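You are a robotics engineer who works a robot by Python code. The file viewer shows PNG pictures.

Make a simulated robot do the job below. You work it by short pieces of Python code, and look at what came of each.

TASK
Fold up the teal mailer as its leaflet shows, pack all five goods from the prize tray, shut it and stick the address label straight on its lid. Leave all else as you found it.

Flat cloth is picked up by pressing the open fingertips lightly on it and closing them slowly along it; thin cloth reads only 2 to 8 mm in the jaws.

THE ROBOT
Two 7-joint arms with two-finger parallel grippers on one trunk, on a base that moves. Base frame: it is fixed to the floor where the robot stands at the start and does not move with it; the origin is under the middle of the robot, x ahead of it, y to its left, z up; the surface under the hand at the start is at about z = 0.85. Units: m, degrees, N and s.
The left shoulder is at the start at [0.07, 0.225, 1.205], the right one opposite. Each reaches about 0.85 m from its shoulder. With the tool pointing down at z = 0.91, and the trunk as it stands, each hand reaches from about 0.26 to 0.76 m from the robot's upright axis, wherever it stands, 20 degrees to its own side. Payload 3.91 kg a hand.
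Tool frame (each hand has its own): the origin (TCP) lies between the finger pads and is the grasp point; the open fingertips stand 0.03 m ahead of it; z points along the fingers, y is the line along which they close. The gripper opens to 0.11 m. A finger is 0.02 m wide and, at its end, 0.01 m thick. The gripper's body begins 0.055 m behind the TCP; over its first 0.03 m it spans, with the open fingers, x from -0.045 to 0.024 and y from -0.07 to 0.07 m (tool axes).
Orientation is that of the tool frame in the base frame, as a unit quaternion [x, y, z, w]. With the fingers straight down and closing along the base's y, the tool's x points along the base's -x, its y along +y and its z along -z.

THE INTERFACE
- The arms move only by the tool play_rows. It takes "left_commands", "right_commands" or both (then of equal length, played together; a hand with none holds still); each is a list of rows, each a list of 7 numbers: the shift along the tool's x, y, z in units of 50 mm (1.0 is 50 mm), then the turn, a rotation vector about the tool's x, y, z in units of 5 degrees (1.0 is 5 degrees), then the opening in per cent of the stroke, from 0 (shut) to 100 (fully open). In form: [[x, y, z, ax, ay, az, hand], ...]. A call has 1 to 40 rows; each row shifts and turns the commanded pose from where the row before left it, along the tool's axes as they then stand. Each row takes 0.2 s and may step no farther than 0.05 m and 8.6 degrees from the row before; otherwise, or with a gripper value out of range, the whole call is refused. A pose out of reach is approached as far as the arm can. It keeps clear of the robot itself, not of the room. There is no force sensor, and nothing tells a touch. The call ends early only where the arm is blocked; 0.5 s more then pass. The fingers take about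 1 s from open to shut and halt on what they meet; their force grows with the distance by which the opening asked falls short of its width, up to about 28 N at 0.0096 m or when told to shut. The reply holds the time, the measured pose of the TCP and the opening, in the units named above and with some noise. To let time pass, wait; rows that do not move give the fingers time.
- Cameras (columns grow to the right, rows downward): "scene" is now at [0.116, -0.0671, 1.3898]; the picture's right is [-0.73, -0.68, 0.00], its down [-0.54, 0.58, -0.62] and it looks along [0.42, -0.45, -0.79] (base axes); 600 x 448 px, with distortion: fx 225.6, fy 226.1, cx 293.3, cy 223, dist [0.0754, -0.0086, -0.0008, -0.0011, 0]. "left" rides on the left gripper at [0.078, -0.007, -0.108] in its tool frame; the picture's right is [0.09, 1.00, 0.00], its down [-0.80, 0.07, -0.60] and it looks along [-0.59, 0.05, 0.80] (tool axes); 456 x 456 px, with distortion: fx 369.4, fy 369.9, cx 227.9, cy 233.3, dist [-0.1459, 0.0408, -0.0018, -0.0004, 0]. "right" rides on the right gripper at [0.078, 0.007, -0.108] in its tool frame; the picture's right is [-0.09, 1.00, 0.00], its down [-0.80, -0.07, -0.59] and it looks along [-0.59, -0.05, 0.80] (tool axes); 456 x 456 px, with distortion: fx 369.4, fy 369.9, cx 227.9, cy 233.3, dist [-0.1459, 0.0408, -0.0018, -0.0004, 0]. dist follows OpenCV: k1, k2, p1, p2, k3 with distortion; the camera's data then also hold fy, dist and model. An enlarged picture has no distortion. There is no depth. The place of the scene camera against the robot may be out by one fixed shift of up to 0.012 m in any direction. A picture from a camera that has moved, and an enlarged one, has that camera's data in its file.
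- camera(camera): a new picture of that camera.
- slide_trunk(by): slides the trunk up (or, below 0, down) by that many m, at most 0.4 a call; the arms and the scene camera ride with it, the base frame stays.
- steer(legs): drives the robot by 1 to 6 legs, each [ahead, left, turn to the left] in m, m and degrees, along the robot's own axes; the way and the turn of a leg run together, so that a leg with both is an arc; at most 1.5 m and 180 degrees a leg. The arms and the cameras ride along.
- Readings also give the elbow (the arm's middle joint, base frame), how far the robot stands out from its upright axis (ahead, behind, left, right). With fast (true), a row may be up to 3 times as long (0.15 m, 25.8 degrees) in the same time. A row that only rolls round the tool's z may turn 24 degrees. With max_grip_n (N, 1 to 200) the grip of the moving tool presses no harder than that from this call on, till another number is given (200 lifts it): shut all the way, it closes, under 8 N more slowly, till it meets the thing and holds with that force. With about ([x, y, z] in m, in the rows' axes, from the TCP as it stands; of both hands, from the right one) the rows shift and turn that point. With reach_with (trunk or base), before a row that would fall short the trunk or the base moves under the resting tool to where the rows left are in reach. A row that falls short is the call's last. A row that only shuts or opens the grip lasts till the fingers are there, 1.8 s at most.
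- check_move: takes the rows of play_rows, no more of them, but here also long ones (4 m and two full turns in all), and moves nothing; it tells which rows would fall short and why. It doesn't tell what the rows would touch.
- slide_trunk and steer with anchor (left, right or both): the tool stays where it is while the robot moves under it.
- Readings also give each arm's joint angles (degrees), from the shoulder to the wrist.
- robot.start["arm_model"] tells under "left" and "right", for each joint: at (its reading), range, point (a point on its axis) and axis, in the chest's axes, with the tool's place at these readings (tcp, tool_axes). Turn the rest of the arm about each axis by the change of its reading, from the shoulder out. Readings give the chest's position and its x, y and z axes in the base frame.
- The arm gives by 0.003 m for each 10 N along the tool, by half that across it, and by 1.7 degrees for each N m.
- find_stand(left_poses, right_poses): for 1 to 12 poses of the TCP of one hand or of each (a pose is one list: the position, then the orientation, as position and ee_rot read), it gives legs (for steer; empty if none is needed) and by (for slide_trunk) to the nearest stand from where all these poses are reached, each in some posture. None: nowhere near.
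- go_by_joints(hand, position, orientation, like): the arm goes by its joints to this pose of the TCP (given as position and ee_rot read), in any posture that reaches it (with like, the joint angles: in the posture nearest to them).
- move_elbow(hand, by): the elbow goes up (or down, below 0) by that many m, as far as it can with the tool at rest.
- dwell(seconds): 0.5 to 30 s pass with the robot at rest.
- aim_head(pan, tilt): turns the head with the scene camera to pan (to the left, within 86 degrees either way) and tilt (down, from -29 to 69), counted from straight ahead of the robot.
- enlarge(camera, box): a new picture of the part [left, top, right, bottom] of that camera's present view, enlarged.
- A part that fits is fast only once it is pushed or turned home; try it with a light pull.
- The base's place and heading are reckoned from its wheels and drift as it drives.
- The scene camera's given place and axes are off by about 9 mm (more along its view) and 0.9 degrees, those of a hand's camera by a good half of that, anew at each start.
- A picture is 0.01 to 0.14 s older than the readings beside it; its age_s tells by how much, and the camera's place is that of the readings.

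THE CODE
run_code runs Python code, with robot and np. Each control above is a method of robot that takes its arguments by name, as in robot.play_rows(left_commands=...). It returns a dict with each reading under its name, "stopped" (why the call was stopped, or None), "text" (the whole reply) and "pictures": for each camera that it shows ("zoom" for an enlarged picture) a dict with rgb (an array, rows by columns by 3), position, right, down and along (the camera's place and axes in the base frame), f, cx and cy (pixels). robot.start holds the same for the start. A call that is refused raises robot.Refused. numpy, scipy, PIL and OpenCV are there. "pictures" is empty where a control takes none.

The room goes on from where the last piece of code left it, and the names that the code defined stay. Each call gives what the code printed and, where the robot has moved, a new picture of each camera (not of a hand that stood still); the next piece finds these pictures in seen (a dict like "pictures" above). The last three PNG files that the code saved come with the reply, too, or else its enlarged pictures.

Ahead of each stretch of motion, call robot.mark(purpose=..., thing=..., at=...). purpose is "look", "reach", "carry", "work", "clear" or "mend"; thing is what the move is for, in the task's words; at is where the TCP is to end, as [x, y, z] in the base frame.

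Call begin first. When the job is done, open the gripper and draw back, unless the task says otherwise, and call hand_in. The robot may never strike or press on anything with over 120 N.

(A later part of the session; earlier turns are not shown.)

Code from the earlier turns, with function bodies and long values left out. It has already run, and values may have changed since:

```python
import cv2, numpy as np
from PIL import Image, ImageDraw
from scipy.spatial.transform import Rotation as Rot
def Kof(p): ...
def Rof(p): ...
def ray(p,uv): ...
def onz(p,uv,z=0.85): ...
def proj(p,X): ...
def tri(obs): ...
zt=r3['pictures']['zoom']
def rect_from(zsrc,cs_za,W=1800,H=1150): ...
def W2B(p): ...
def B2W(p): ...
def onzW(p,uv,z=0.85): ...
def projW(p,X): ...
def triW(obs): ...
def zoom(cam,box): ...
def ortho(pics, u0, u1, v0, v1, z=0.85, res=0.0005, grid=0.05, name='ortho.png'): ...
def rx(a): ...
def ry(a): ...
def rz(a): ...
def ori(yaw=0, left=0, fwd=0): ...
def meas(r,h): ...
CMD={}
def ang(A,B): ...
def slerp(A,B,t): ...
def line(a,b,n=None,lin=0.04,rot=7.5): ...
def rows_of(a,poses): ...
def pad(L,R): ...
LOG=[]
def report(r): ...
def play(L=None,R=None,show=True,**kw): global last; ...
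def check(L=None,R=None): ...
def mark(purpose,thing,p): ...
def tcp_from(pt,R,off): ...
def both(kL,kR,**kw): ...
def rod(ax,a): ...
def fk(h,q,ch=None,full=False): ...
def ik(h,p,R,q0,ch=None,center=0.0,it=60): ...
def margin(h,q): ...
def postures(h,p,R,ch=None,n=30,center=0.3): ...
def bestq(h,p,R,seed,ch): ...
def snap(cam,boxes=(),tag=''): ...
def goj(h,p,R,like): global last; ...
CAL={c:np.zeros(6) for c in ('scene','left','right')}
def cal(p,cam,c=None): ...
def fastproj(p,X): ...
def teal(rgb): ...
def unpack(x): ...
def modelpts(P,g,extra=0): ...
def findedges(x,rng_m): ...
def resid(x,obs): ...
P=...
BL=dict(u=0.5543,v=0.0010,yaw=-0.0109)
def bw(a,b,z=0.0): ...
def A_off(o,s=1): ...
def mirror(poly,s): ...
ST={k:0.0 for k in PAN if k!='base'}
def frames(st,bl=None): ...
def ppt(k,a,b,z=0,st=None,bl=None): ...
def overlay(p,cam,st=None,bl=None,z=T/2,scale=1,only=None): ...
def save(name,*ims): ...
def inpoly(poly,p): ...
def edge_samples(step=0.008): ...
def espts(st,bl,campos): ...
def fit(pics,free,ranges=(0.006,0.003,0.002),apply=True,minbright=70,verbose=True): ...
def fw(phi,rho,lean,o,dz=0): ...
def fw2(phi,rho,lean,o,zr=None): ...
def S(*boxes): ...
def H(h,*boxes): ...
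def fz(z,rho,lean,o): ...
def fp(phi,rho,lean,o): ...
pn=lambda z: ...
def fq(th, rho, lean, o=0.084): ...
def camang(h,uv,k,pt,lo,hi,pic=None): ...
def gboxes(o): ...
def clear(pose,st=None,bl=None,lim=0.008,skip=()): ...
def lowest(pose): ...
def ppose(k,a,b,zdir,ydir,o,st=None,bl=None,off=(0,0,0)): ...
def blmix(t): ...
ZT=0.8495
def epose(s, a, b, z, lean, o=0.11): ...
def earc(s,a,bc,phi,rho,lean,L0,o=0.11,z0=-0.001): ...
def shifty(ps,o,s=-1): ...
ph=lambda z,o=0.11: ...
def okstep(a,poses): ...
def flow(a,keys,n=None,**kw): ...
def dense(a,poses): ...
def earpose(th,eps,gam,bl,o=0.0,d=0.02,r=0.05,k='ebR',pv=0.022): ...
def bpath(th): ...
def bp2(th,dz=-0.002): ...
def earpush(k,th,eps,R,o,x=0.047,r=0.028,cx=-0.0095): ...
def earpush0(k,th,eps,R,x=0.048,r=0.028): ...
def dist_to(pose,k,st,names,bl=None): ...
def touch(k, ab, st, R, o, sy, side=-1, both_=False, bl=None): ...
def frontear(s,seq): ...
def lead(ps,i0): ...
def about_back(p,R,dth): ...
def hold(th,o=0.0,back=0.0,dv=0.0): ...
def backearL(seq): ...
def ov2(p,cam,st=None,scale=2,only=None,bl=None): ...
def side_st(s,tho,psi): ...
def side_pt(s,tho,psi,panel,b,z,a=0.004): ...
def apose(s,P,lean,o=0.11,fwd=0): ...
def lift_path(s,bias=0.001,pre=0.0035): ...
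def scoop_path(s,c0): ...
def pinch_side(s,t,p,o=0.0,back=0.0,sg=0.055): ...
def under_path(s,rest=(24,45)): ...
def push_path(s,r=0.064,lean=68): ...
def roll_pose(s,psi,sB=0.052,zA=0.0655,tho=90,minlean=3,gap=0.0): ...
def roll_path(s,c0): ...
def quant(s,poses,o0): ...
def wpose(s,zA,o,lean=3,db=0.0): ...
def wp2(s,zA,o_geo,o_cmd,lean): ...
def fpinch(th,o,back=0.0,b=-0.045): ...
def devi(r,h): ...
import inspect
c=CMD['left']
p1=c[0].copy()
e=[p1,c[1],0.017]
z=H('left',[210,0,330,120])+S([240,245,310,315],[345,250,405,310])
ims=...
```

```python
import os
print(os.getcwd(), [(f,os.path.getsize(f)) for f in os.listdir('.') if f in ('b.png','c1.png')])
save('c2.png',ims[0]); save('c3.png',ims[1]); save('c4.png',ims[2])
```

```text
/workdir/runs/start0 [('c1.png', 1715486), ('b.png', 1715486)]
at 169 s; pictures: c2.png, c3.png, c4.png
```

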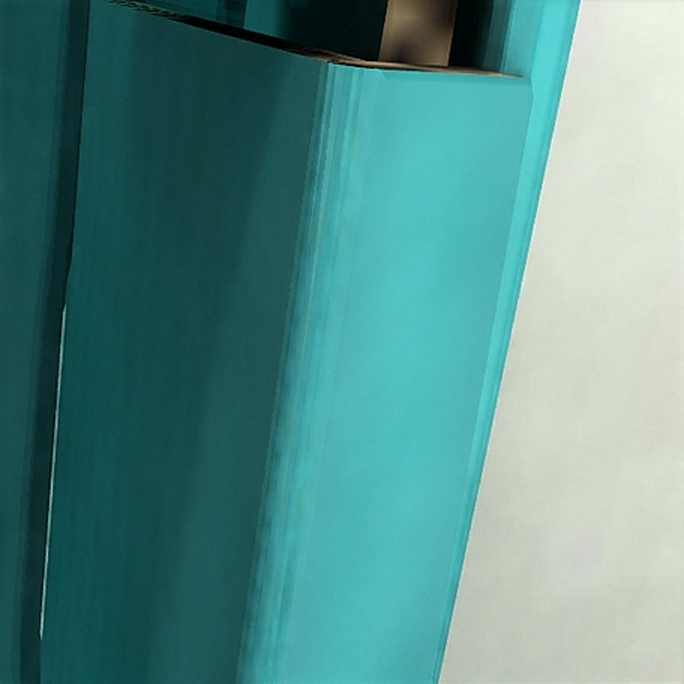

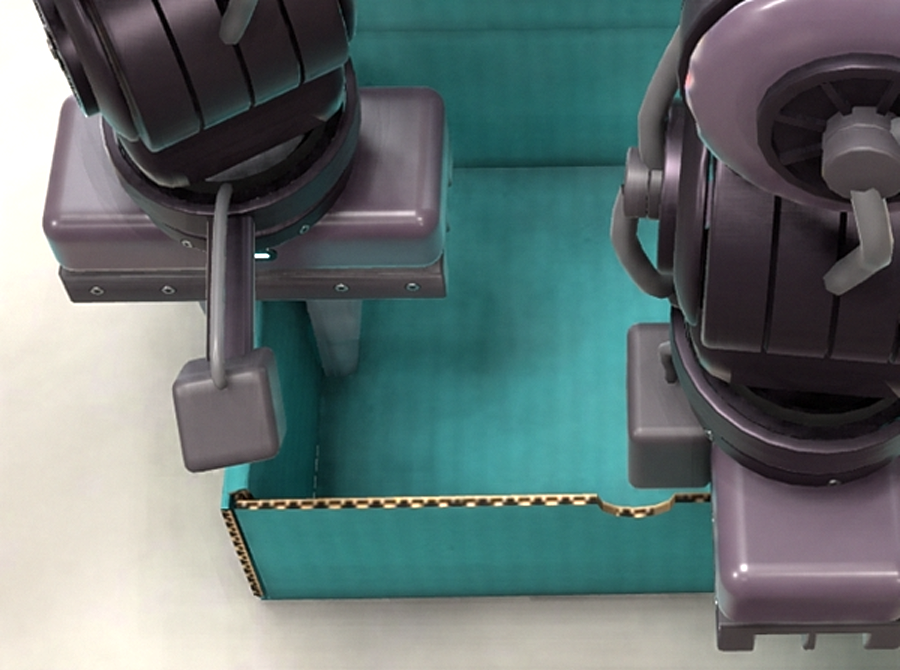

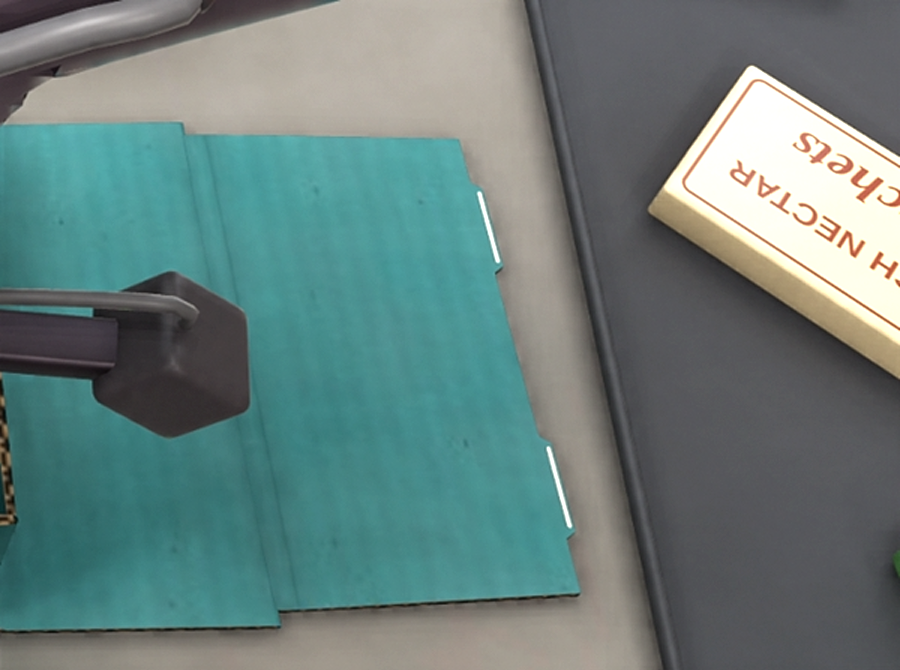

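```python
fs=sorted([f for f in os.listdir('.') if f[0].isdigit()],key=lambda f:int(f.split('_')[0]))[-22:]
print(fs)
for f in fs[-12:]:
    im=Image.open(f); print(f,im.size,{k:(v[:300] if isinstance(v,str) else v) for k,v in im.info.items()})
```

```text
[]
at 169 s; pictures: none, as the robot has not moved
```

```python
zz=H('left',[200,75,260,135],[200,15,260,75])
now=robot.camera(camera='left')['pictures']['left']
old=LOG[-2]['pictures']['left']
print({k:v for k,v in zz[0][1].items() if k!='rgb'})
def moved(z,now,old):
    Rn=Rof(now);Ro=Rof(old); q=dict(z); q['position']=np.array(old['position']); 
    M=Ro@Rn.T
    for k in ('right','down','along'): q[k]=M@np.array(z[k])
    return q
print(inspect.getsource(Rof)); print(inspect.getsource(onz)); print(CAL)
qa=moved(zz[0][1],now,old); qb=moved(zz[1][1],now,old)
def calz(z,base,cam):
    c=CAL[cam]; Rb=Rof(base); q=dict(z); q['position']=np.array(z['position'])+Rb@c[:3]
    M=Rb@Rot.from_rotvec(c[3:]).as_matrix()@Rb.T
    for k in ('right','down','along'): q[k]=M@np.array(z[k])
    return q
qa=calz(qa,old,'left'); qb=calz(qb,old,'left')
zt=ZT+0.003
P=lambda q,x,y,z: onzW(q,((x+0.5)/2-0.5,(y+0.5)/2-0.5),z)
print('slot far top',P(qa,345,570,zt),'near top',P(qb,1367-912,271,zt))
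for h in (-0.002,-0.001,0,0.001,0.002,0.003):
    print(h,'far bottom',P(qa,345,538,zt+h),'bead far',P(qa,391,455,zt+h),'near',P(qb,1388-912,462,zt+h))
```

```text
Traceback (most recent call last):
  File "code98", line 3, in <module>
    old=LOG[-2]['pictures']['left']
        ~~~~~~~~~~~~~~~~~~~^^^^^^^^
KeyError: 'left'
at 169 s; pictures: 372_zoom.png, 373_zoom.png
```

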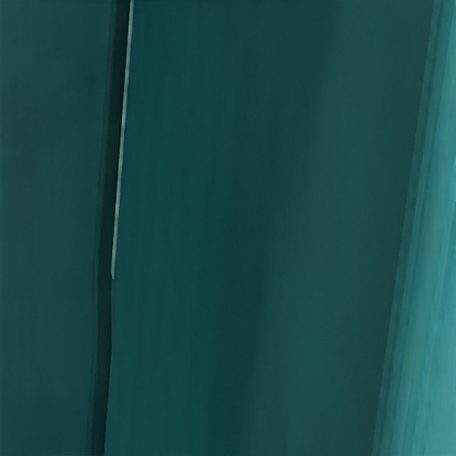

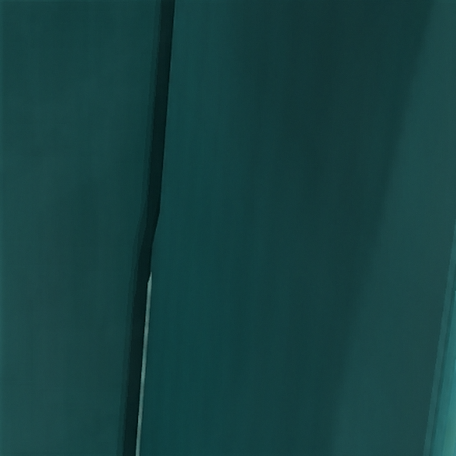

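```python
po,Ro,_=meas(LOG[-2],'left'); pn,Rn,_=meas(LOG[-1],'left')
print(po,pn)
print(CAL)
def calz(z,base,cam):
    c=CAL[cam]; Rb=Rof(base); q=dict(z); q['position']=np.array(z['position'])+Rb@c[:3]
    M=Rb@Rot.from_rotvec(c[3:]).as_matrix()@Rb.T
    for k in ('right','down','along'): q[k]=M@np.array(z[k])
    return q
def shifted(z):
    q=calz(z,now,'left'); q['position']=q['position']+W2B(po)-W2B(pn); return q
qa=shifted(zz[0][1]); qb=shifted(zz[1][1])
print({k:v for k,v in zz[0][1].items() if k!='rgb'},{k:v for k,v in now.items() if k!='rgb'})
zt=ZT+0.003
Pq=lambda q,x,y,z: onzW(q,((x+0.5)/2-0.5,(y+0.5)/2-0.5),z)
print('slot far top',Pq(qa,345,570,zt),'near top',Pq(qb,1367-912,271,zt))
for h in (-0.003,-0.002,-0.001,0,0.001,0.002,0.003):
    print(h,'far bottom',Pq(qa,345,538,zt+h),'bead far',Pq(qa,391,455,zt+h),'near',Pq(qb,1388-912,462,zt+h))
```

```text
[0.5353 0.1135 0.8877] [0.5339 0.1129 0.8825]
{'scene': array([-0.0072, -0.0073,  0.0054,  0.0057,  0.0073,  0.0122]), 'left': array([ 0.0005,  0.0015, -0.0069, -0.0038,  0.0005, -0.0092]), 'right': array([-0.0016, -0.0034, -0.0024,  0.0009,  0.0074, -0.0031])}
{'position': array([ 0.5138, -0.0434,  0.9908]), 'right': array([0.3267, 0.9451, 0.0005]), 'down': array([ 0.76  , -0.2631,  0.5944]), 'along': array([ 0.5618, -0.1938, -0.8042]), 'f': 2664.1, 'cx': 212.1, 'cy': 1169.9, 'age_s': 0.097} {'position': array([ 0.5138, -0.0434,  0.9908]), 'right': array([0.3267, 0.9451, 0.0005]), 'down': array([ 0.76  , -0.2631,  0.5944]), 'along': array([ 0.5618, -0.1938, -0.8042]), 'f': 369.4, 'cx': 227.9, 'cy': 233.3, 'fy': 369.9, 'dist': array([-0.1459,  0.0408, -0.0018, -0.0004,  0.    ]), 'model': 'radial', 'age_s': 0.097}
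slot far top [[0.5044 0.1084 0.8525]] near top [[0.4735 0.1084 0.8525]]
-0.003 far bottom [[0.5044 0.1084 0.8495]] bead far [[0.502  0.1095 0.8495]] near [[0.4783 0.1094 0.8495]]
-0.002 far bottom [[0.5041 0.1084 0.8505]] bead far [[0.5017 0.1094 0.8505]] near [[0.4782 0.1094 0.8505]]
-0.001 far bottom [[0.5038 0.1083 0.8515]] bead far [[0.5014 0.1094 0.8515]] near [[0.478  0.1094 0.8515]]
0 far bottom [[0.5035 0.1083 0.8525]] bead far [[0.5011 0.1094 0.8525]] near [[0.4779 0.1094 0.8525]]
0.001 far bottom [[0.5031 0.1083 0.8535]] bead far [[0.5007 0.1094 0.8535]] near [[0.4777 0.1094 0.8535]]
0.002 far bottom [[0.5028 0.1083 0.8545]] bead far [[0.5004 0.1094 0.8545]] near [[0.4776 0.1093 0.8545]]
0.003 far bottom [[0.5025 0.1083 0.8555]] bead far [[0.5001 0.1093 0.8555]] near [[0.4774 0.1093 0.8555]]
at 169 s; pictures: none, as the robot has not moved
```

```python
zs=[zoom('scene',[236,283,276,313]) for i in range(6)]
z0=dict(zs[0]); z0['rgb']=np.mean([q['rgb'] for q in zs],0).astype(np.uint8)
print(z0['rgb'].shape,z0['f'])
st=dict(ST); 
im=cv2.resize(z0['rgb'],None,fx=1.5,fy=1.5,interpolation=cv2.INTER_CUBIC)
save('c2.png',im)
save('c3.png',overlay(z0,'scene',st,scale=1.5,only=['soL','stL','siL','front']))
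```

```text
(447, 600, 3) 3410.7
at 169 s; pictures: c2.png, c3.png
```

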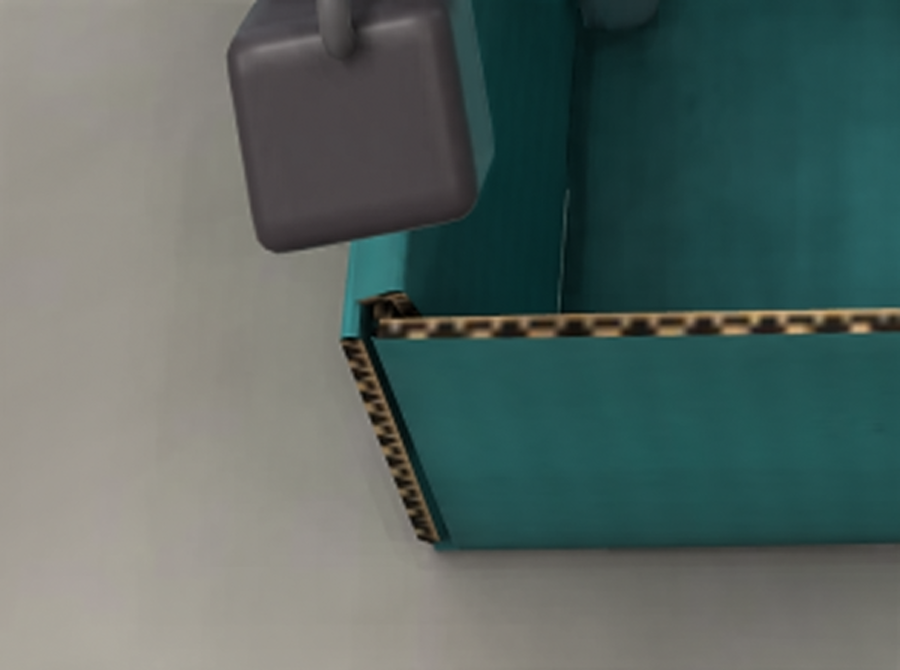

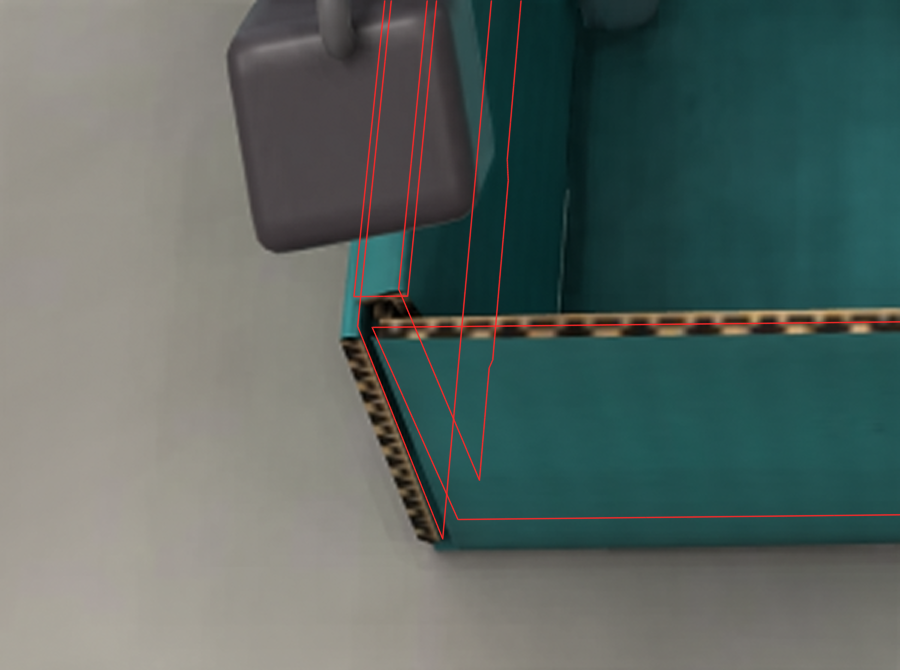

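```python
def palm_pose(s,a,zt,dl,o,b=0.1108,yaw=0):
    R=rz(np.degrees(BL['yaw']))@ori(0,fwd=-dl)
    return [tcp_from(bw(a,s*b,zt),R,[0,0,0.03]),R,o]
print(bw(0,0,0))
c=CMD['left']
k1=palm_pose(1,0.012,0.016,13,0.017); k2=palm_pose(1,0.02,0.019,25,0.017); k3=palm_pose(1,0.02,0.008,25,0.017)
pl=flow(c,[k1,k2],n=6)+line(k2,k3,n=3)
for p in pl:
    e=p[0]+p[1]@np.array([0.024,0,-0.055]); t=p[0]+p[1]@np.array([0.01,0,0.03]); cam=p[0]+p[1]@np.array([0.078,0,-0.108])
    print(np.round(p[0],4),'palm edge a,z',round(e[0]-BL['u'],4),round(e[2]-ZT,4),'tip corner z',round(t[2]-ZT,4),'cam',np.round(cam-[BL['u'],0,ZT],3))
print(check(pl,None))
```

```text
[0.5302 0.0027 0.8495]
[0.5345 0.1132 0.8879] palm edge a,z -0.0229 0.0919 tip corner z 0.0079 cam [-0.08   0.113  0.142]
[0.5349 0.1134 0.8921] palm edge a,z -0.0264 0.0939 tip corner z 0.0115 cam [-0.087  0.113  0.139]
[0.5355 0.1135 0.8946] palm edge a,z -0.0301 0.0936 tip corner z 0.0137 cam [-0.094  0.114  0.134]
[0.5362 0.1135 0.8953] palm edge a,z -0.0333 0.0911 tip corner z 0.0142 cam [-0.101  0.114  0.126]
[0.537  0.1135 0.8956] palm edge a,z -0.0359 0.0884 tip corner z 0.0145 cam [-0.106  0.114  0.118]
[0.5376 0.1135 0.8957] palm edge a,z -0.0376 0.0859 tip corner z 0.0148 cam [-0.109  0.114  0.111]
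[0.5376 0.1135 0.892 ] palm edge a,z -0.0376 0.0822 tip corner z 0.0111 cam [-0.109  0.114  0.107]
[0.5376 0.1135 0.8884] palm edge a,z -0.0376 0.0786 tip corner z 0.0074 cam [-0.109  0.114  0.104]
[0.5376 0.1135 0.8847] palm edge a,z -0.0376 0.0749 tip corner z 0.0038 cam [-0.109  0.114  0.1  ]
every row is in reach
{'stopped': None, 'text': 'every row is in reach', 'every row is in reach': '', 'pictures': {}}
at 169 s; pictures: scene
```

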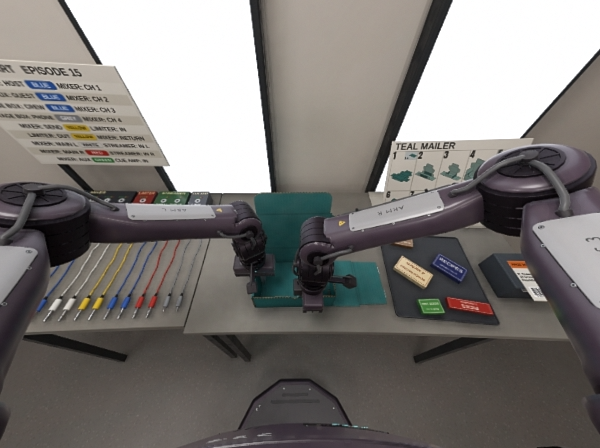

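```python
mark('mend','left side wall of the mailer: press the rolled edge down',k3[0])
r=play(L=pl)
z=H('left')
save('c2.png',cv2.resize(z[0][1]['rgb'],None,fx=2,fy=2,interpolation=cv2.INTER_CUBIC))
```

```text
left p [0.5378 0.1131 0.8909] d_mm [ 0.2 -0.4  6.2] drot [-0.2  0.6 -0. ] open 0.0172 q [77.7, 32.2, -117.7, 102.0, -46.0, -39.2, 151.5]
right p [ 0.4535 -0.0401  0.9157] d_mm [-1.9  2.2 -1.3] drot [ 0.3 -0.3 -0. ] open 0.0024 q [87.0, 15.6, -119.9, 101.5, -59.9, -9.1, 84.2]
t 171.3 stopped None chest [ 0.079  -0.0008  1.3512]
at 171 s; pictures: scene, left, c2.png
```

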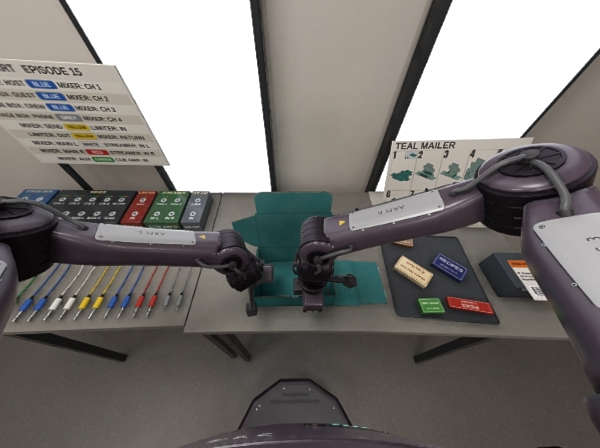

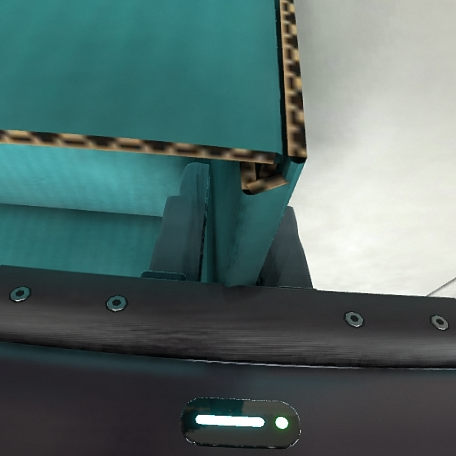

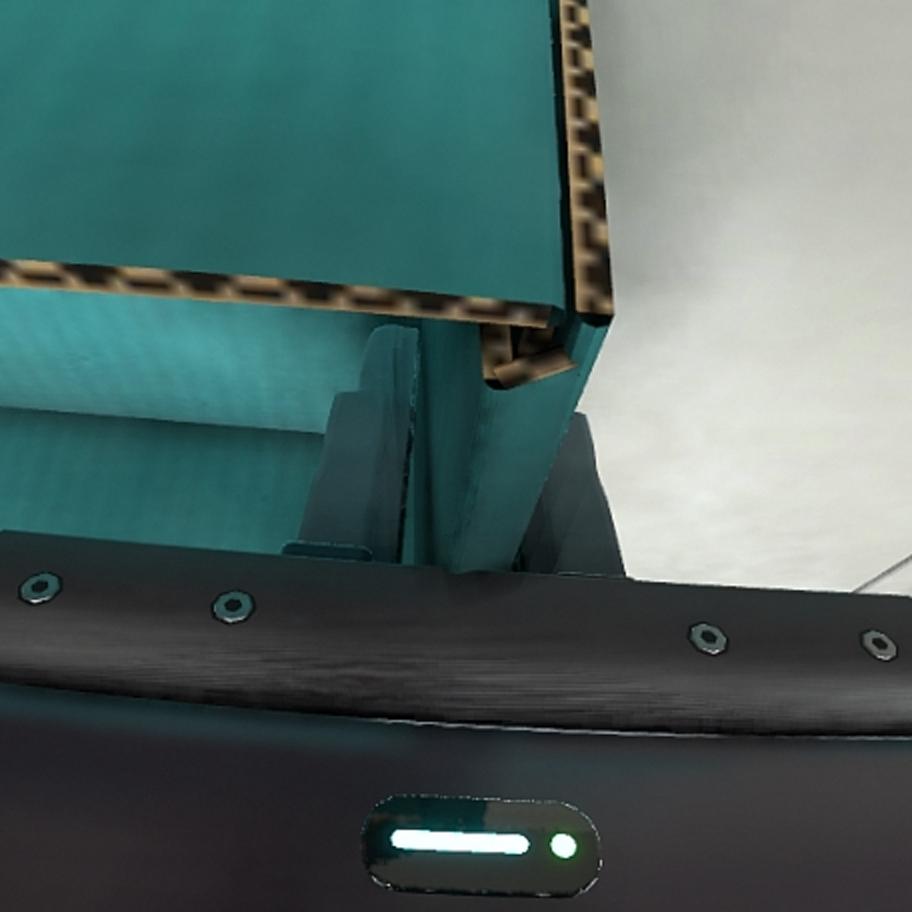

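```python
z0=zoom('left',[220,130,320,230])
c=CMD['left']
e=[c[0].copy(),c[1],0.0]
mark('mend','left side wall of the mailer: squeeze tabs into slots',e[0])
r=play(L=[e,e,e],max_grip_n=15)
z1=zoom('left',[220,130,320,230])
save('c2.png',z0['rgb'],z1['rgb'])
```

```text
left p [0.5389 0.1144 0.8914] d_mm [1.2 0.9 6.7] drot [0.1 0.7 0.2] open 0.0089 q [77.6, 32.1, -117.5, 101.9, -46.7, -39.3, 151.9]
right p [ 0.4538 -0.0406  0.9176] d_mm [-1.6  1.7  0.6] drot [ 0.3 -0.2 -0.3] open 0.0024 q [87.0, 15.7, -119.9, 101.4, -59.9, -8.9, 84.3]
t 172.8 stopped None chest [ 0.0788 -0.0007  1.3511]
at 173 s; pictures: scene, left, c2.png
```

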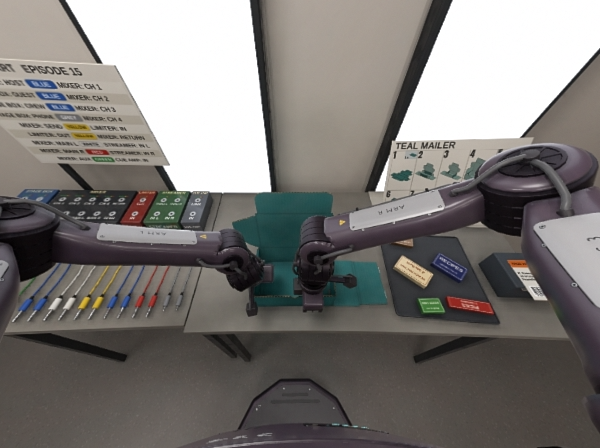

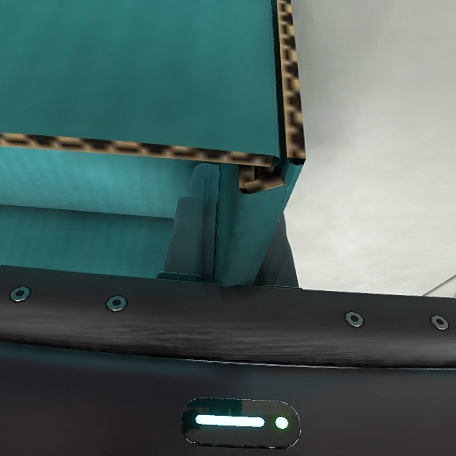

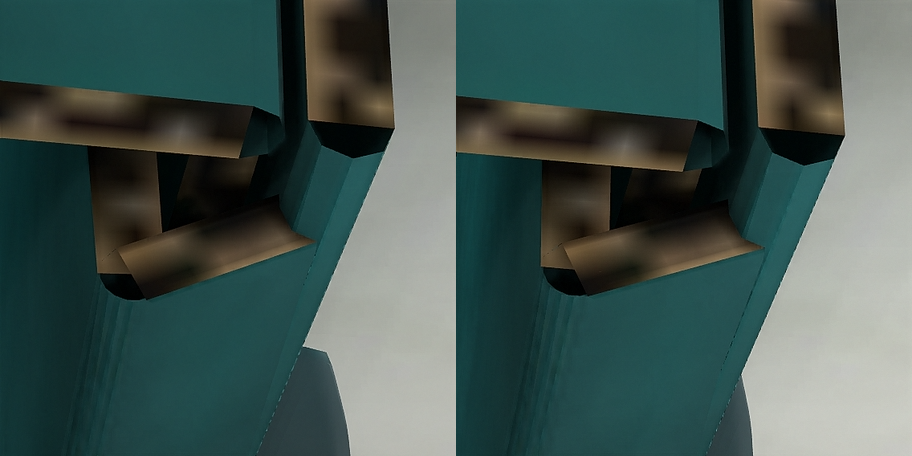

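```python
c=CMD['left']
e=[c[0]+np.array([0,0,-0.007]),c[1],0.0]
mark('mend','left side wall of the mailer: press tabs home',e[0])
r=play(L=line(c,e,n=3)+[e],max_grip_n=6)
z2=zoom('left',[220,130,320,230])
save('c2.png',z1['rgb'],z2['rgb'])
```

```text
left p [0.5389 0.1143 0.8914] d_mm [ 1.3  0.8 13.7] drot [0.  0.7 0. ] open 0.0089 q [74.1, 33.2, -113.8, 100.6, -46.9, -40.5, 148.5]
right p [ 0.4534 -0.0405  0.9177] d_mm [-1.9  1.8  0.7] drot [ 0.4 -0.5 -0.2] open 0.0024 q [86.5, 15.4, -120.3, 100.6, -59.4, -9.2, 83.8]
t 173.7 stopped None chest [ 0.076  -0.0016  1.3549]
at 174 s; pictures: scene, c2.png
```

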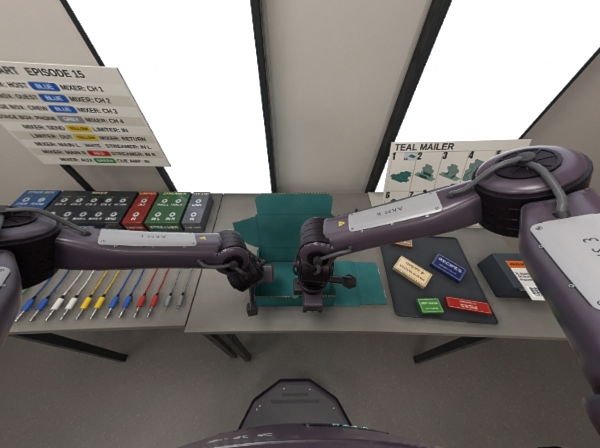

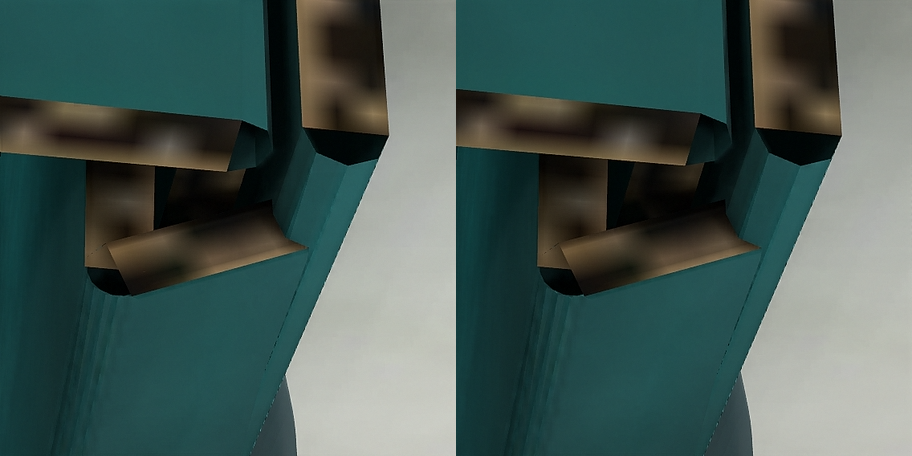

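```python
c=CMD['left']
e=[c[0].copy(),c[1],0.0125]
mark('mend','left side wall of the mailer: press tabs home',e[0])
r=play(L=[e,e,e],max_grip_n=200)
z3=zoom('left',[220,130,320,230])
save('c2.png',z2['rgb'],z3['rgb'])
```

```text
left p [0.5372 0.1147 0.8888] d_mm [-0.5  1.2 11.1] drot [-0.4  1.2 -0. ] open 0.0131 q [74.0, 33.5, -113.9, 100.6, -46.2, -39.8, 148.0]
right p [ 0.4535 -0.0406  0.9176] d_mm [-1.9  1.7  0.6] drot [ 0.2 -0.3 -0.2] open 0.0024 q [86.5, 15.4, -120.2, 100.7, -59.5, -9.2, 83.9]
t 174.5 stopped None chest [ 0.0774 -0.0023  1.3539]
at 175 s; pictures: scene, left, c2.png
```

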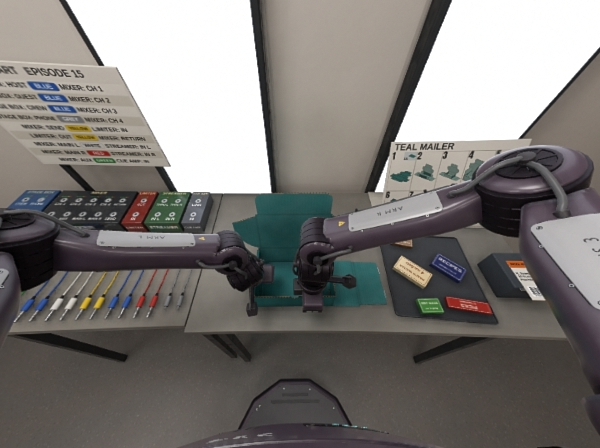

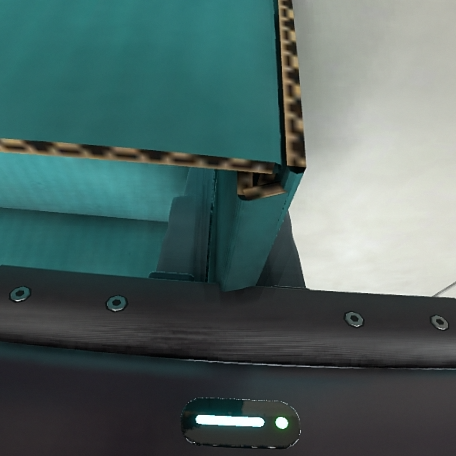

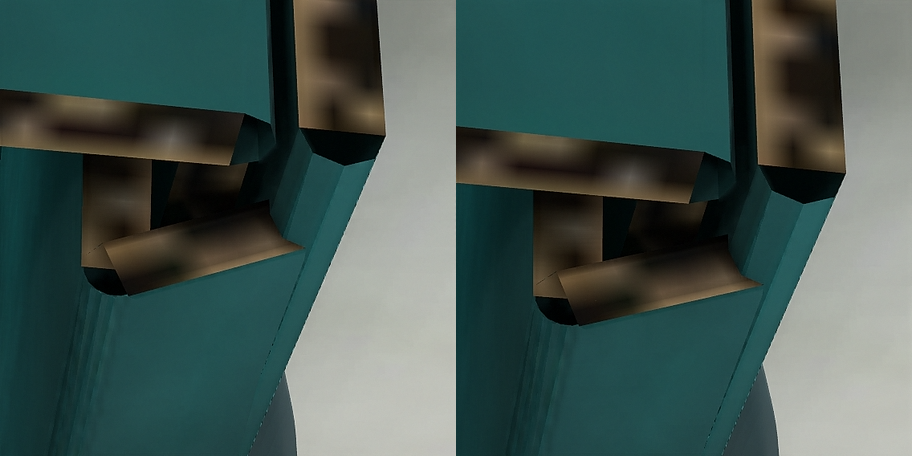

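```python
c=CMD['left']
e=[c[0].copy(),c[1],0.0093]
r=play(L=[e,e,e,e])
z4=zoom('left',[220,130,320,230])
save('c2.png',z3['rgb'],z4['rgb'])
```

```text
left p [0.5371 0.115  0.8886] d_mm [-0.6  1.5 10.9] drot [-0.2  1.4 -0.1] open 0.0104 q [74.0, 33.4, -113.8, 100.5, -46.5, -39.6, 148.0]
right p [ 0.4536 -0.0405  0.9176] d_mm [-1.8  1.8  0.6] drot [ 0.2 -0.3 -0.2] open 0.0024 q [86.5, 15.4, -120.2, 100.7, -59.5, -9.1, 83.9]
t 175.5 stopped None chest [ 0.0776 -0.0026  1.3539]
at 176 s; pictures: scene, c2.png
```

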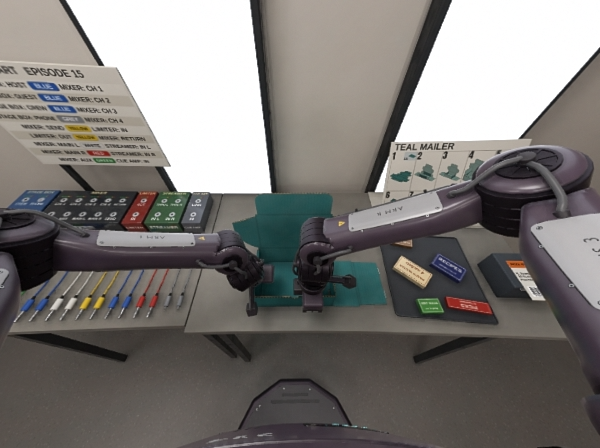

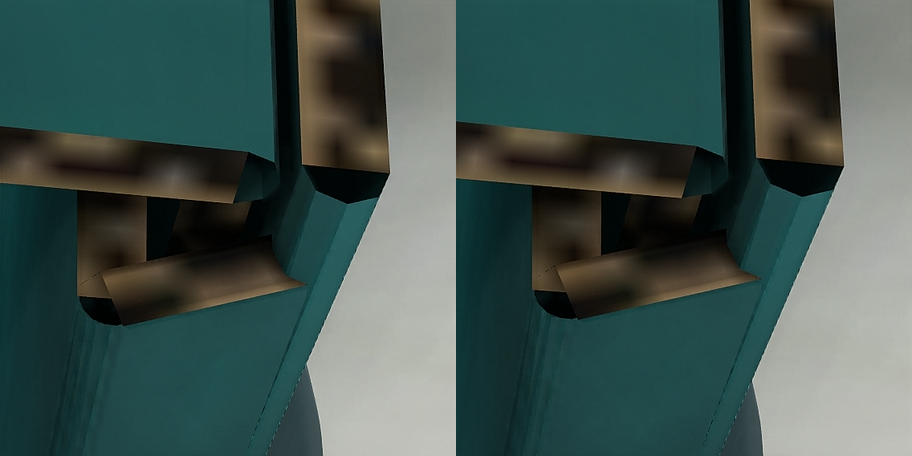

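```python
def avgz(cam,box,n=4):
    zs=[zoom(cam,box) for i in range(n)]; q=dict(zs[0]); q['rgb']=np.mean([k['rgb'] for k in zs],0).astype(np.uint8); return q
def up(im,s=1.5,g=1.0): return np.clip(cv2.resize(im,None,fx=s,fy=s,interpolation=cv2.INTER_CUBIC).astype(float)*g,0,255).astype(np.uint8)
za=avgz('scene',[225,245,305,310]); zb=avgz('scene',[190,160,400,345])
save('c2.png',up(za['rgb'],1.5,1.5))
fit([('scene',zb)],['back','lid'],minbright=45)
save('c3.png',overlay(zb,'scene',scale=1.5))
```

```text
n [116] rms mm 0.92 {'back': (82.8013, 0.2483), 'lid': (1.3107, 0.345)}
at 176 s; pictures: c2.png, c3.png
```

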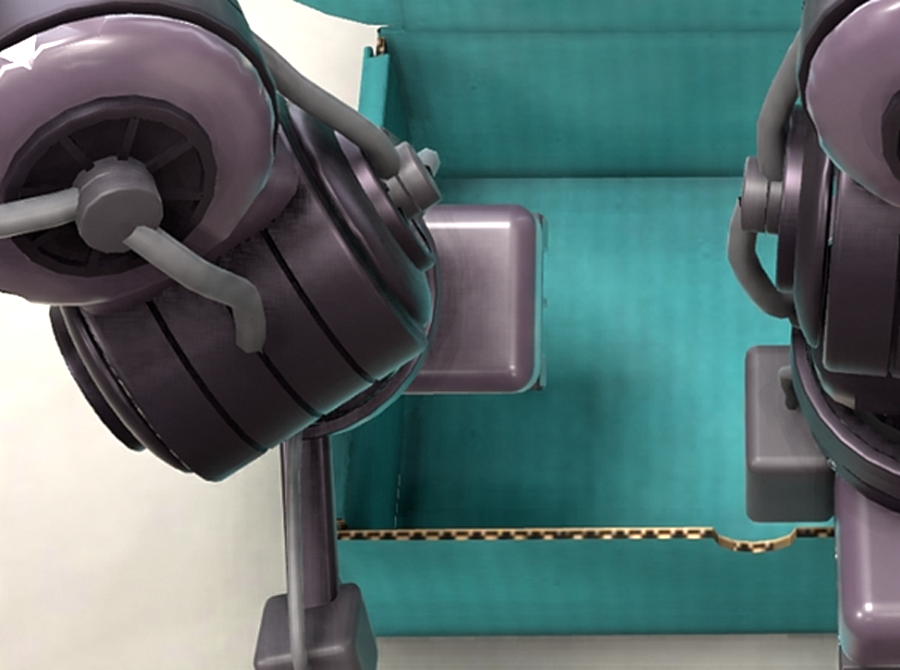

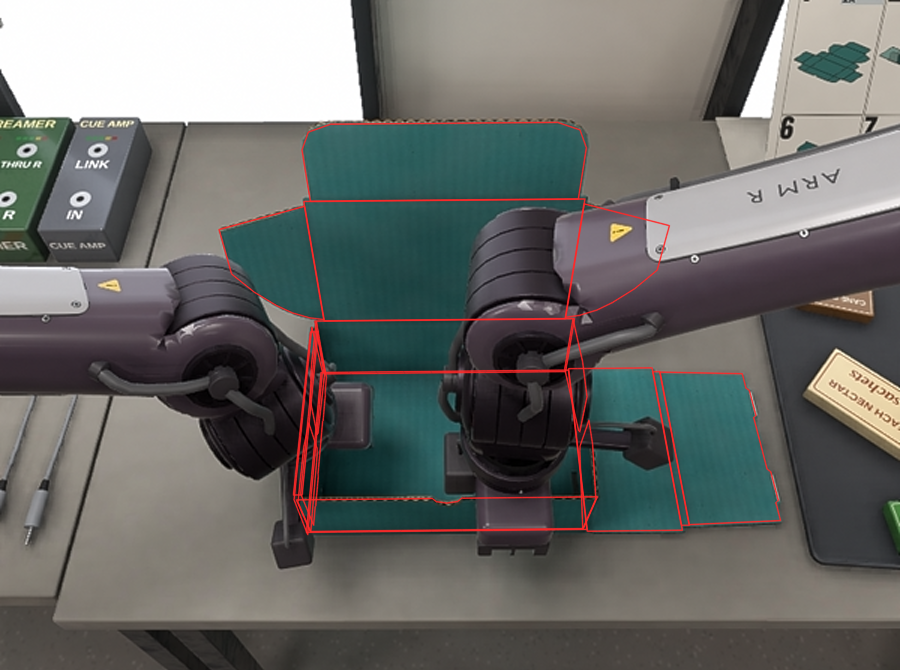

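```python
ST['front']=89
def rot_back(pose,d):
    h=bw(0.0735,0,0.0015); ax=rz(np.degrees(BL['yaw']))@np.array([0,-1.,0]); M=rod(ax,np.radians(d))
    return [h+M@(pose[0]-h),M@pose[1],pose[2]]
pe=ppt('ebR',0.0735+0.035,-(0.1122+0.046)); print('ear pt',pe-bw(0,0,0))
Re=ori(-4,fwd=-5)
F=frames(ST); print('ear normal',F['ebR'][0][:,2],'tool y',Re[:,1])
Re=ori(4,fwd=-5) if abs(ori(4,fwd=-5)[:,1]@F['ebR'][0][:,2])>abs(Re[:,1]@F['ebR'][0][:,2]) else Re
g=[tcp_from(pe,Re,[0,0,0.03]),Re,0.035]
c=CMD['right']
o1=[c[0].copy(),c[1],0.02]
k1=[c[0]+np.array([0.002,-0.003,0.052]),c[1],0.03]
k2=[np.array([0.495,-0.085,ZT+0.135]),ori(45,fwd=-3),0.035]
k3=[g[0]-Re[:,2]*0.055,Re,0.035]
pr=[o1]+flow(o1,[k1,k2,k3,g])
for p in pr: print(np.round(p[0],3),round(p[2],3),clear(p))
gc=[g[0],g[1],0.0]
for d in (0,4,8):
    q=rot_back(gc,d); print(d,np.round(q[0],4),clear([q[0],q[1],0.003],{**ST,'back':83+d},skip=[('tip','ebR'),('fin','ebR')]))
check(None,pr+[rot_back(gc,4),rot_back(gc,8)]);
```

```text
ear pt [ 0.0323 -0.1154  0.042 ]
ear normal [-0.0685  0.9976  0.0087] tool y [0.0695 0.9976 0.0061]
[ 0.455 -0.042  0.917] 0.02 tip-/front 8
[ 0.456 -0.043  0.947] 0.026 
[ 0.457 -0.045  0.969] 0.03 
[ 0.46  -0.048  0.973] 0.031 
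[ 0.463 -0.053  0.977] 0.032 
[ 0.468 -0.059  0.98 ] 0.033 
[ 0.474 -0.066  0.982] 0.034 
[ 0.481 -0.073  0.984] 0.035 
[ 0.489 -0.08   0.984] 0.035 
[ 0.497 -0.086  0.984] 0.035 
[ 0.507 -0.093  0.984] 0.035 
[ 0.52  -0.099  0.983] 0.035 
[ 0.532 -0.105  0.982] 0.035 
[ 0.543 -0.109  0.981] 0.035 
[ 0.551 -0.112  0.978] 0.035 
[ 0.556 -0.113  0.975] 0.035 
[ 0.558 -0.113  0.952] 0.035 
[ 0.56  -0.113  0.921] 0.035 
0 [ 0.5599 -0.1127  0.9214] 
4 [ 0.5551 -0.1127  0.9181] 
8 [ 0.5505 -0.1127  0.9146] 
every row is in reach
at 176 s; pictures: scene
```

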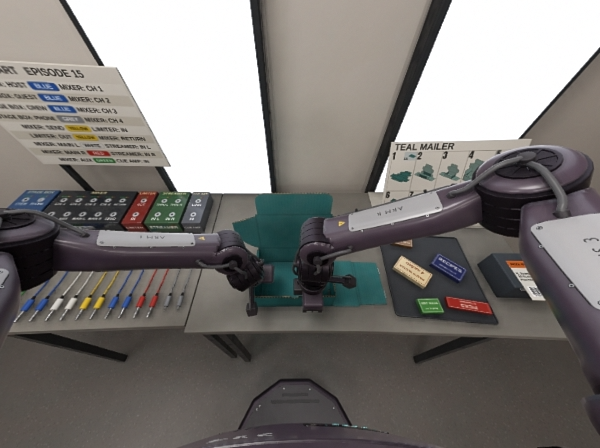

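```python
c=CMD['left']; e=[c[0].copy(),c[1],0.0]
mark('mend','left side wall of the mailer: hold the ears',e[0])
play(L=[e],max_grip_n=10,show=False)
mark('reach','right back ear of the mailer',g[0])
r=play(R=pr)
z5=zoom('left',[220,130,320,230])
save('c2.png',z4['rgb'],z5['rgb'])
save('c3.png',overlay(H('right')[0][1],'right',scale=1.5))
```

```text
left p [0.5374 0.1147 0.8887] d_mm [-0.2  1.2 11. ] drot [-0.   1.1 -0.1] open 0.0098 q [74.3, 33.6, -113.5, 101.1, -47.4, -39.8, 148.5]
right p [ 0.5586 -0.1129  0.9203] d_mm [-1.3 -0.2 -1.1] drot [-0.2 -0.  -0.1] open 0.0345 q [82.4, 26.7, -111.3, 88.8, -62.8, -10.8, 147.8]
t 181.4 stopped None chest [ 0.0785 -0.001   1.3508]
at 181 s; pictures: scene, right, c2.png, c3.png
```

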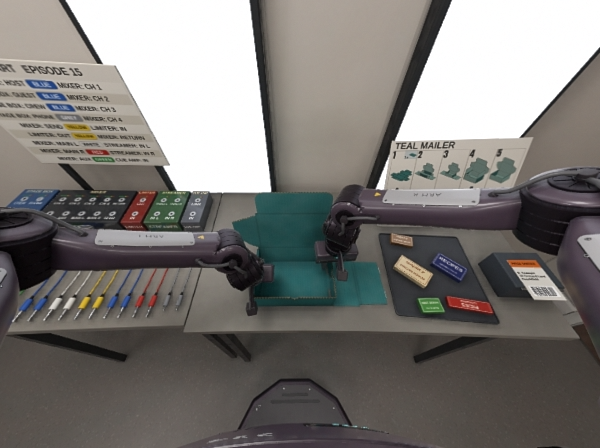

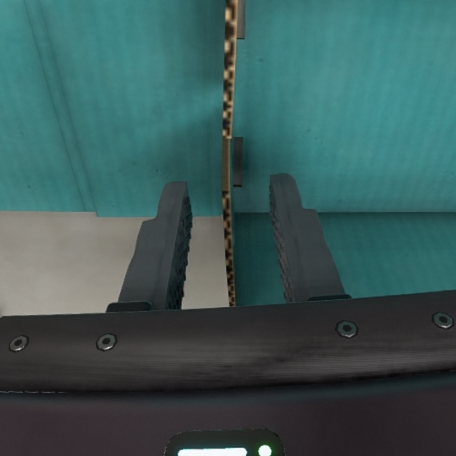

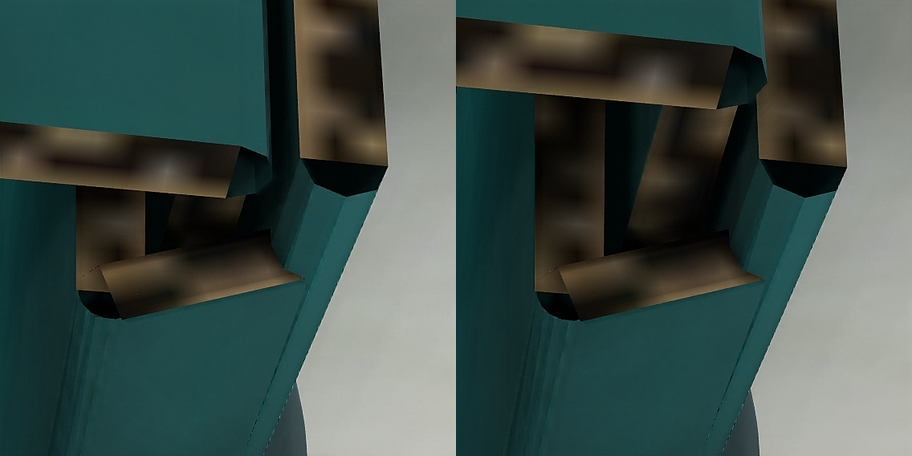

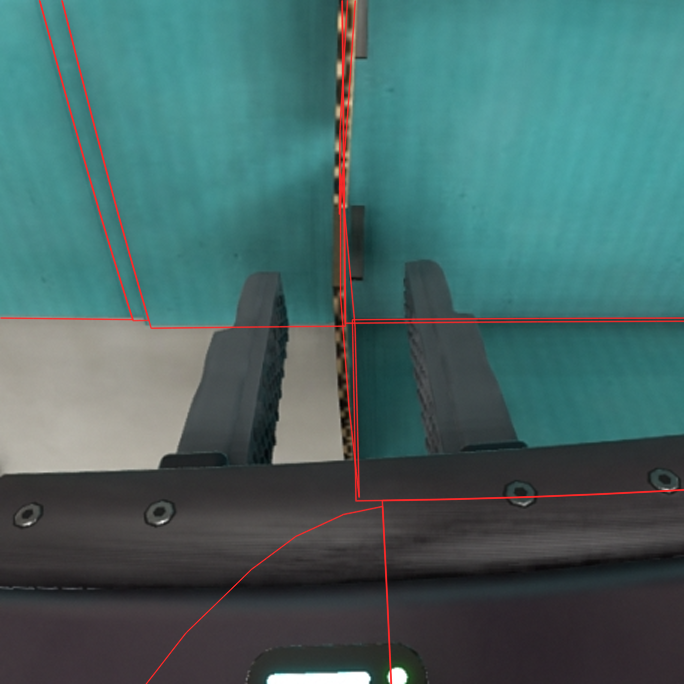

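```python
zb=avgz('scene',[190,160,400,345],2)
fit([('scene',zb)],['back','lid','front'],minbright=45)
q8=rot_back(gc,7.5)
mark('mend','back wall of the mailer: bring upright',q8[0])
r=play(R=[gc]+[rot_back(gc,d) for d in (2.5,5,7.5)]+[q8])
z6=zoom('left',[220,130,320,230])
save('c2.png',z5['rgb'],z6['rgb'])
zb=avgz('scene',[190,160,400,345],2)
fit([('scene',zb)],['back','lid','front'],minbright=45)
save('c3.png',overlay(zb,'scene',scale=1.5))
```

```text
n [81] rms mm 1.06 {'back': (82.511, 0.2724), 'lid': (1.7911, 0.3773), 'front': (96.6979, 2.758)}
left p [0.5375 0.1147 0.8888] d_mm [-0.1  1.2 11.1] drot [ 0.1  1.2 -0.1] open 0.0098 q [74.4, 33.6, -113.5, 101.2, -47.4, -39.9, 148.5]
right p [ 0.5516 -0.1133  0.915 ] d_mm [ 0.5 -0.6 -0. ] drot [ 0.5  0.4 -0.5] open 0.0023 q [81.4, 29.8, -112.6, 95.4, -58.1, -20.6, 149.9]
t 183.3 stopped None chest [ 0.0786 -0.0022  1.3504]
n [40] rms mm 1.26 {'back': (80.5653, 5.9625), 'lid': (11.95, 7.9959), 'front': (95.2464, 4.077)}
at 183 s; pictures: scene, right, c2.png, c3.png
```

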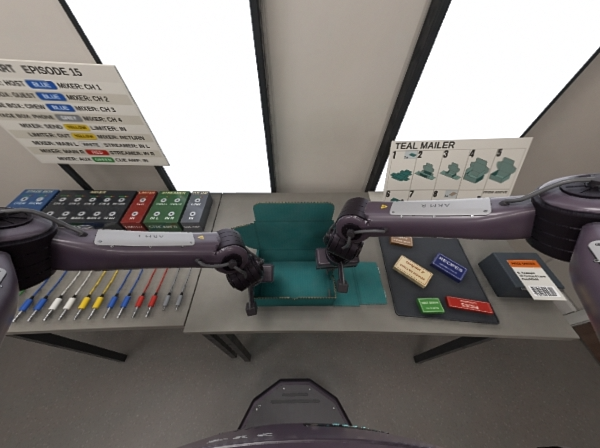

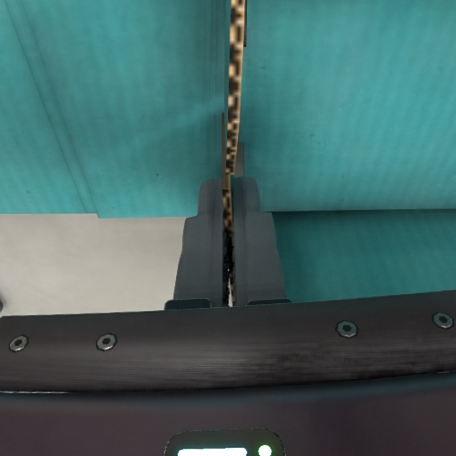

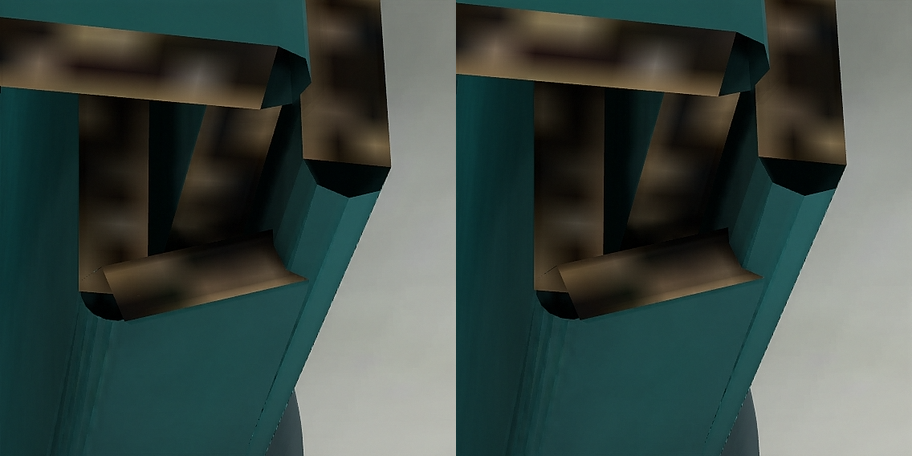

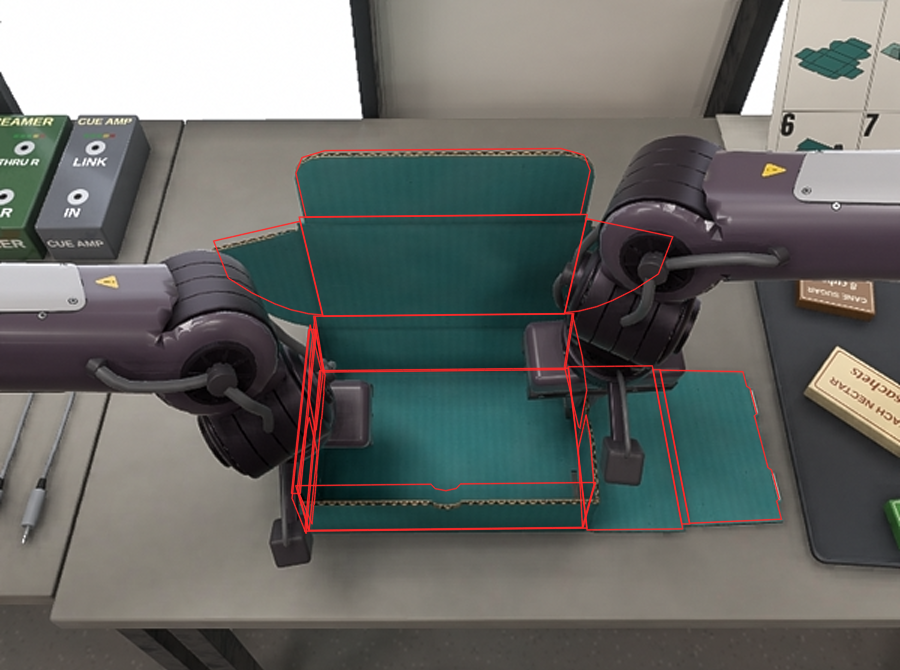

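```python
ST.update(back=90.5,lid=1.0,front=84)
c=CMD['left']
e=[c[0].copy(),c[1],0.0098]
mark('mend','left side wall of the mailer: press tabs home',e[0])
r=play(L=[e,e,e],max_grip_n=200)
z7=zoom('left',[220,130,320,230])
save('c2.png',z6['rgb'],z7['rgb'])
```

```text
left p [0.5375 0.1147 0.8888] d_mm [-0.1  1.2 11.1] drot [-0.1  1.2 -0.2] open 0.0106 q [74.4, 33.7, -113.5, 101.1, -47.4, -39.6, 148.3]
right p [ 0.5516 -0.1133  0.9152] d_mm [ 0.5 -0.5  0.2] drot [ 0.4  0.4 -0.5] open 0.0023 q [81.4, 29.7, -112.6, 95.3, -58.2, -20.7, 150.0]
t 184.3 stopped None chest [ 0.0782 -0.0024  1.3504]
at 184 s; pictures: scene, c2.png
```

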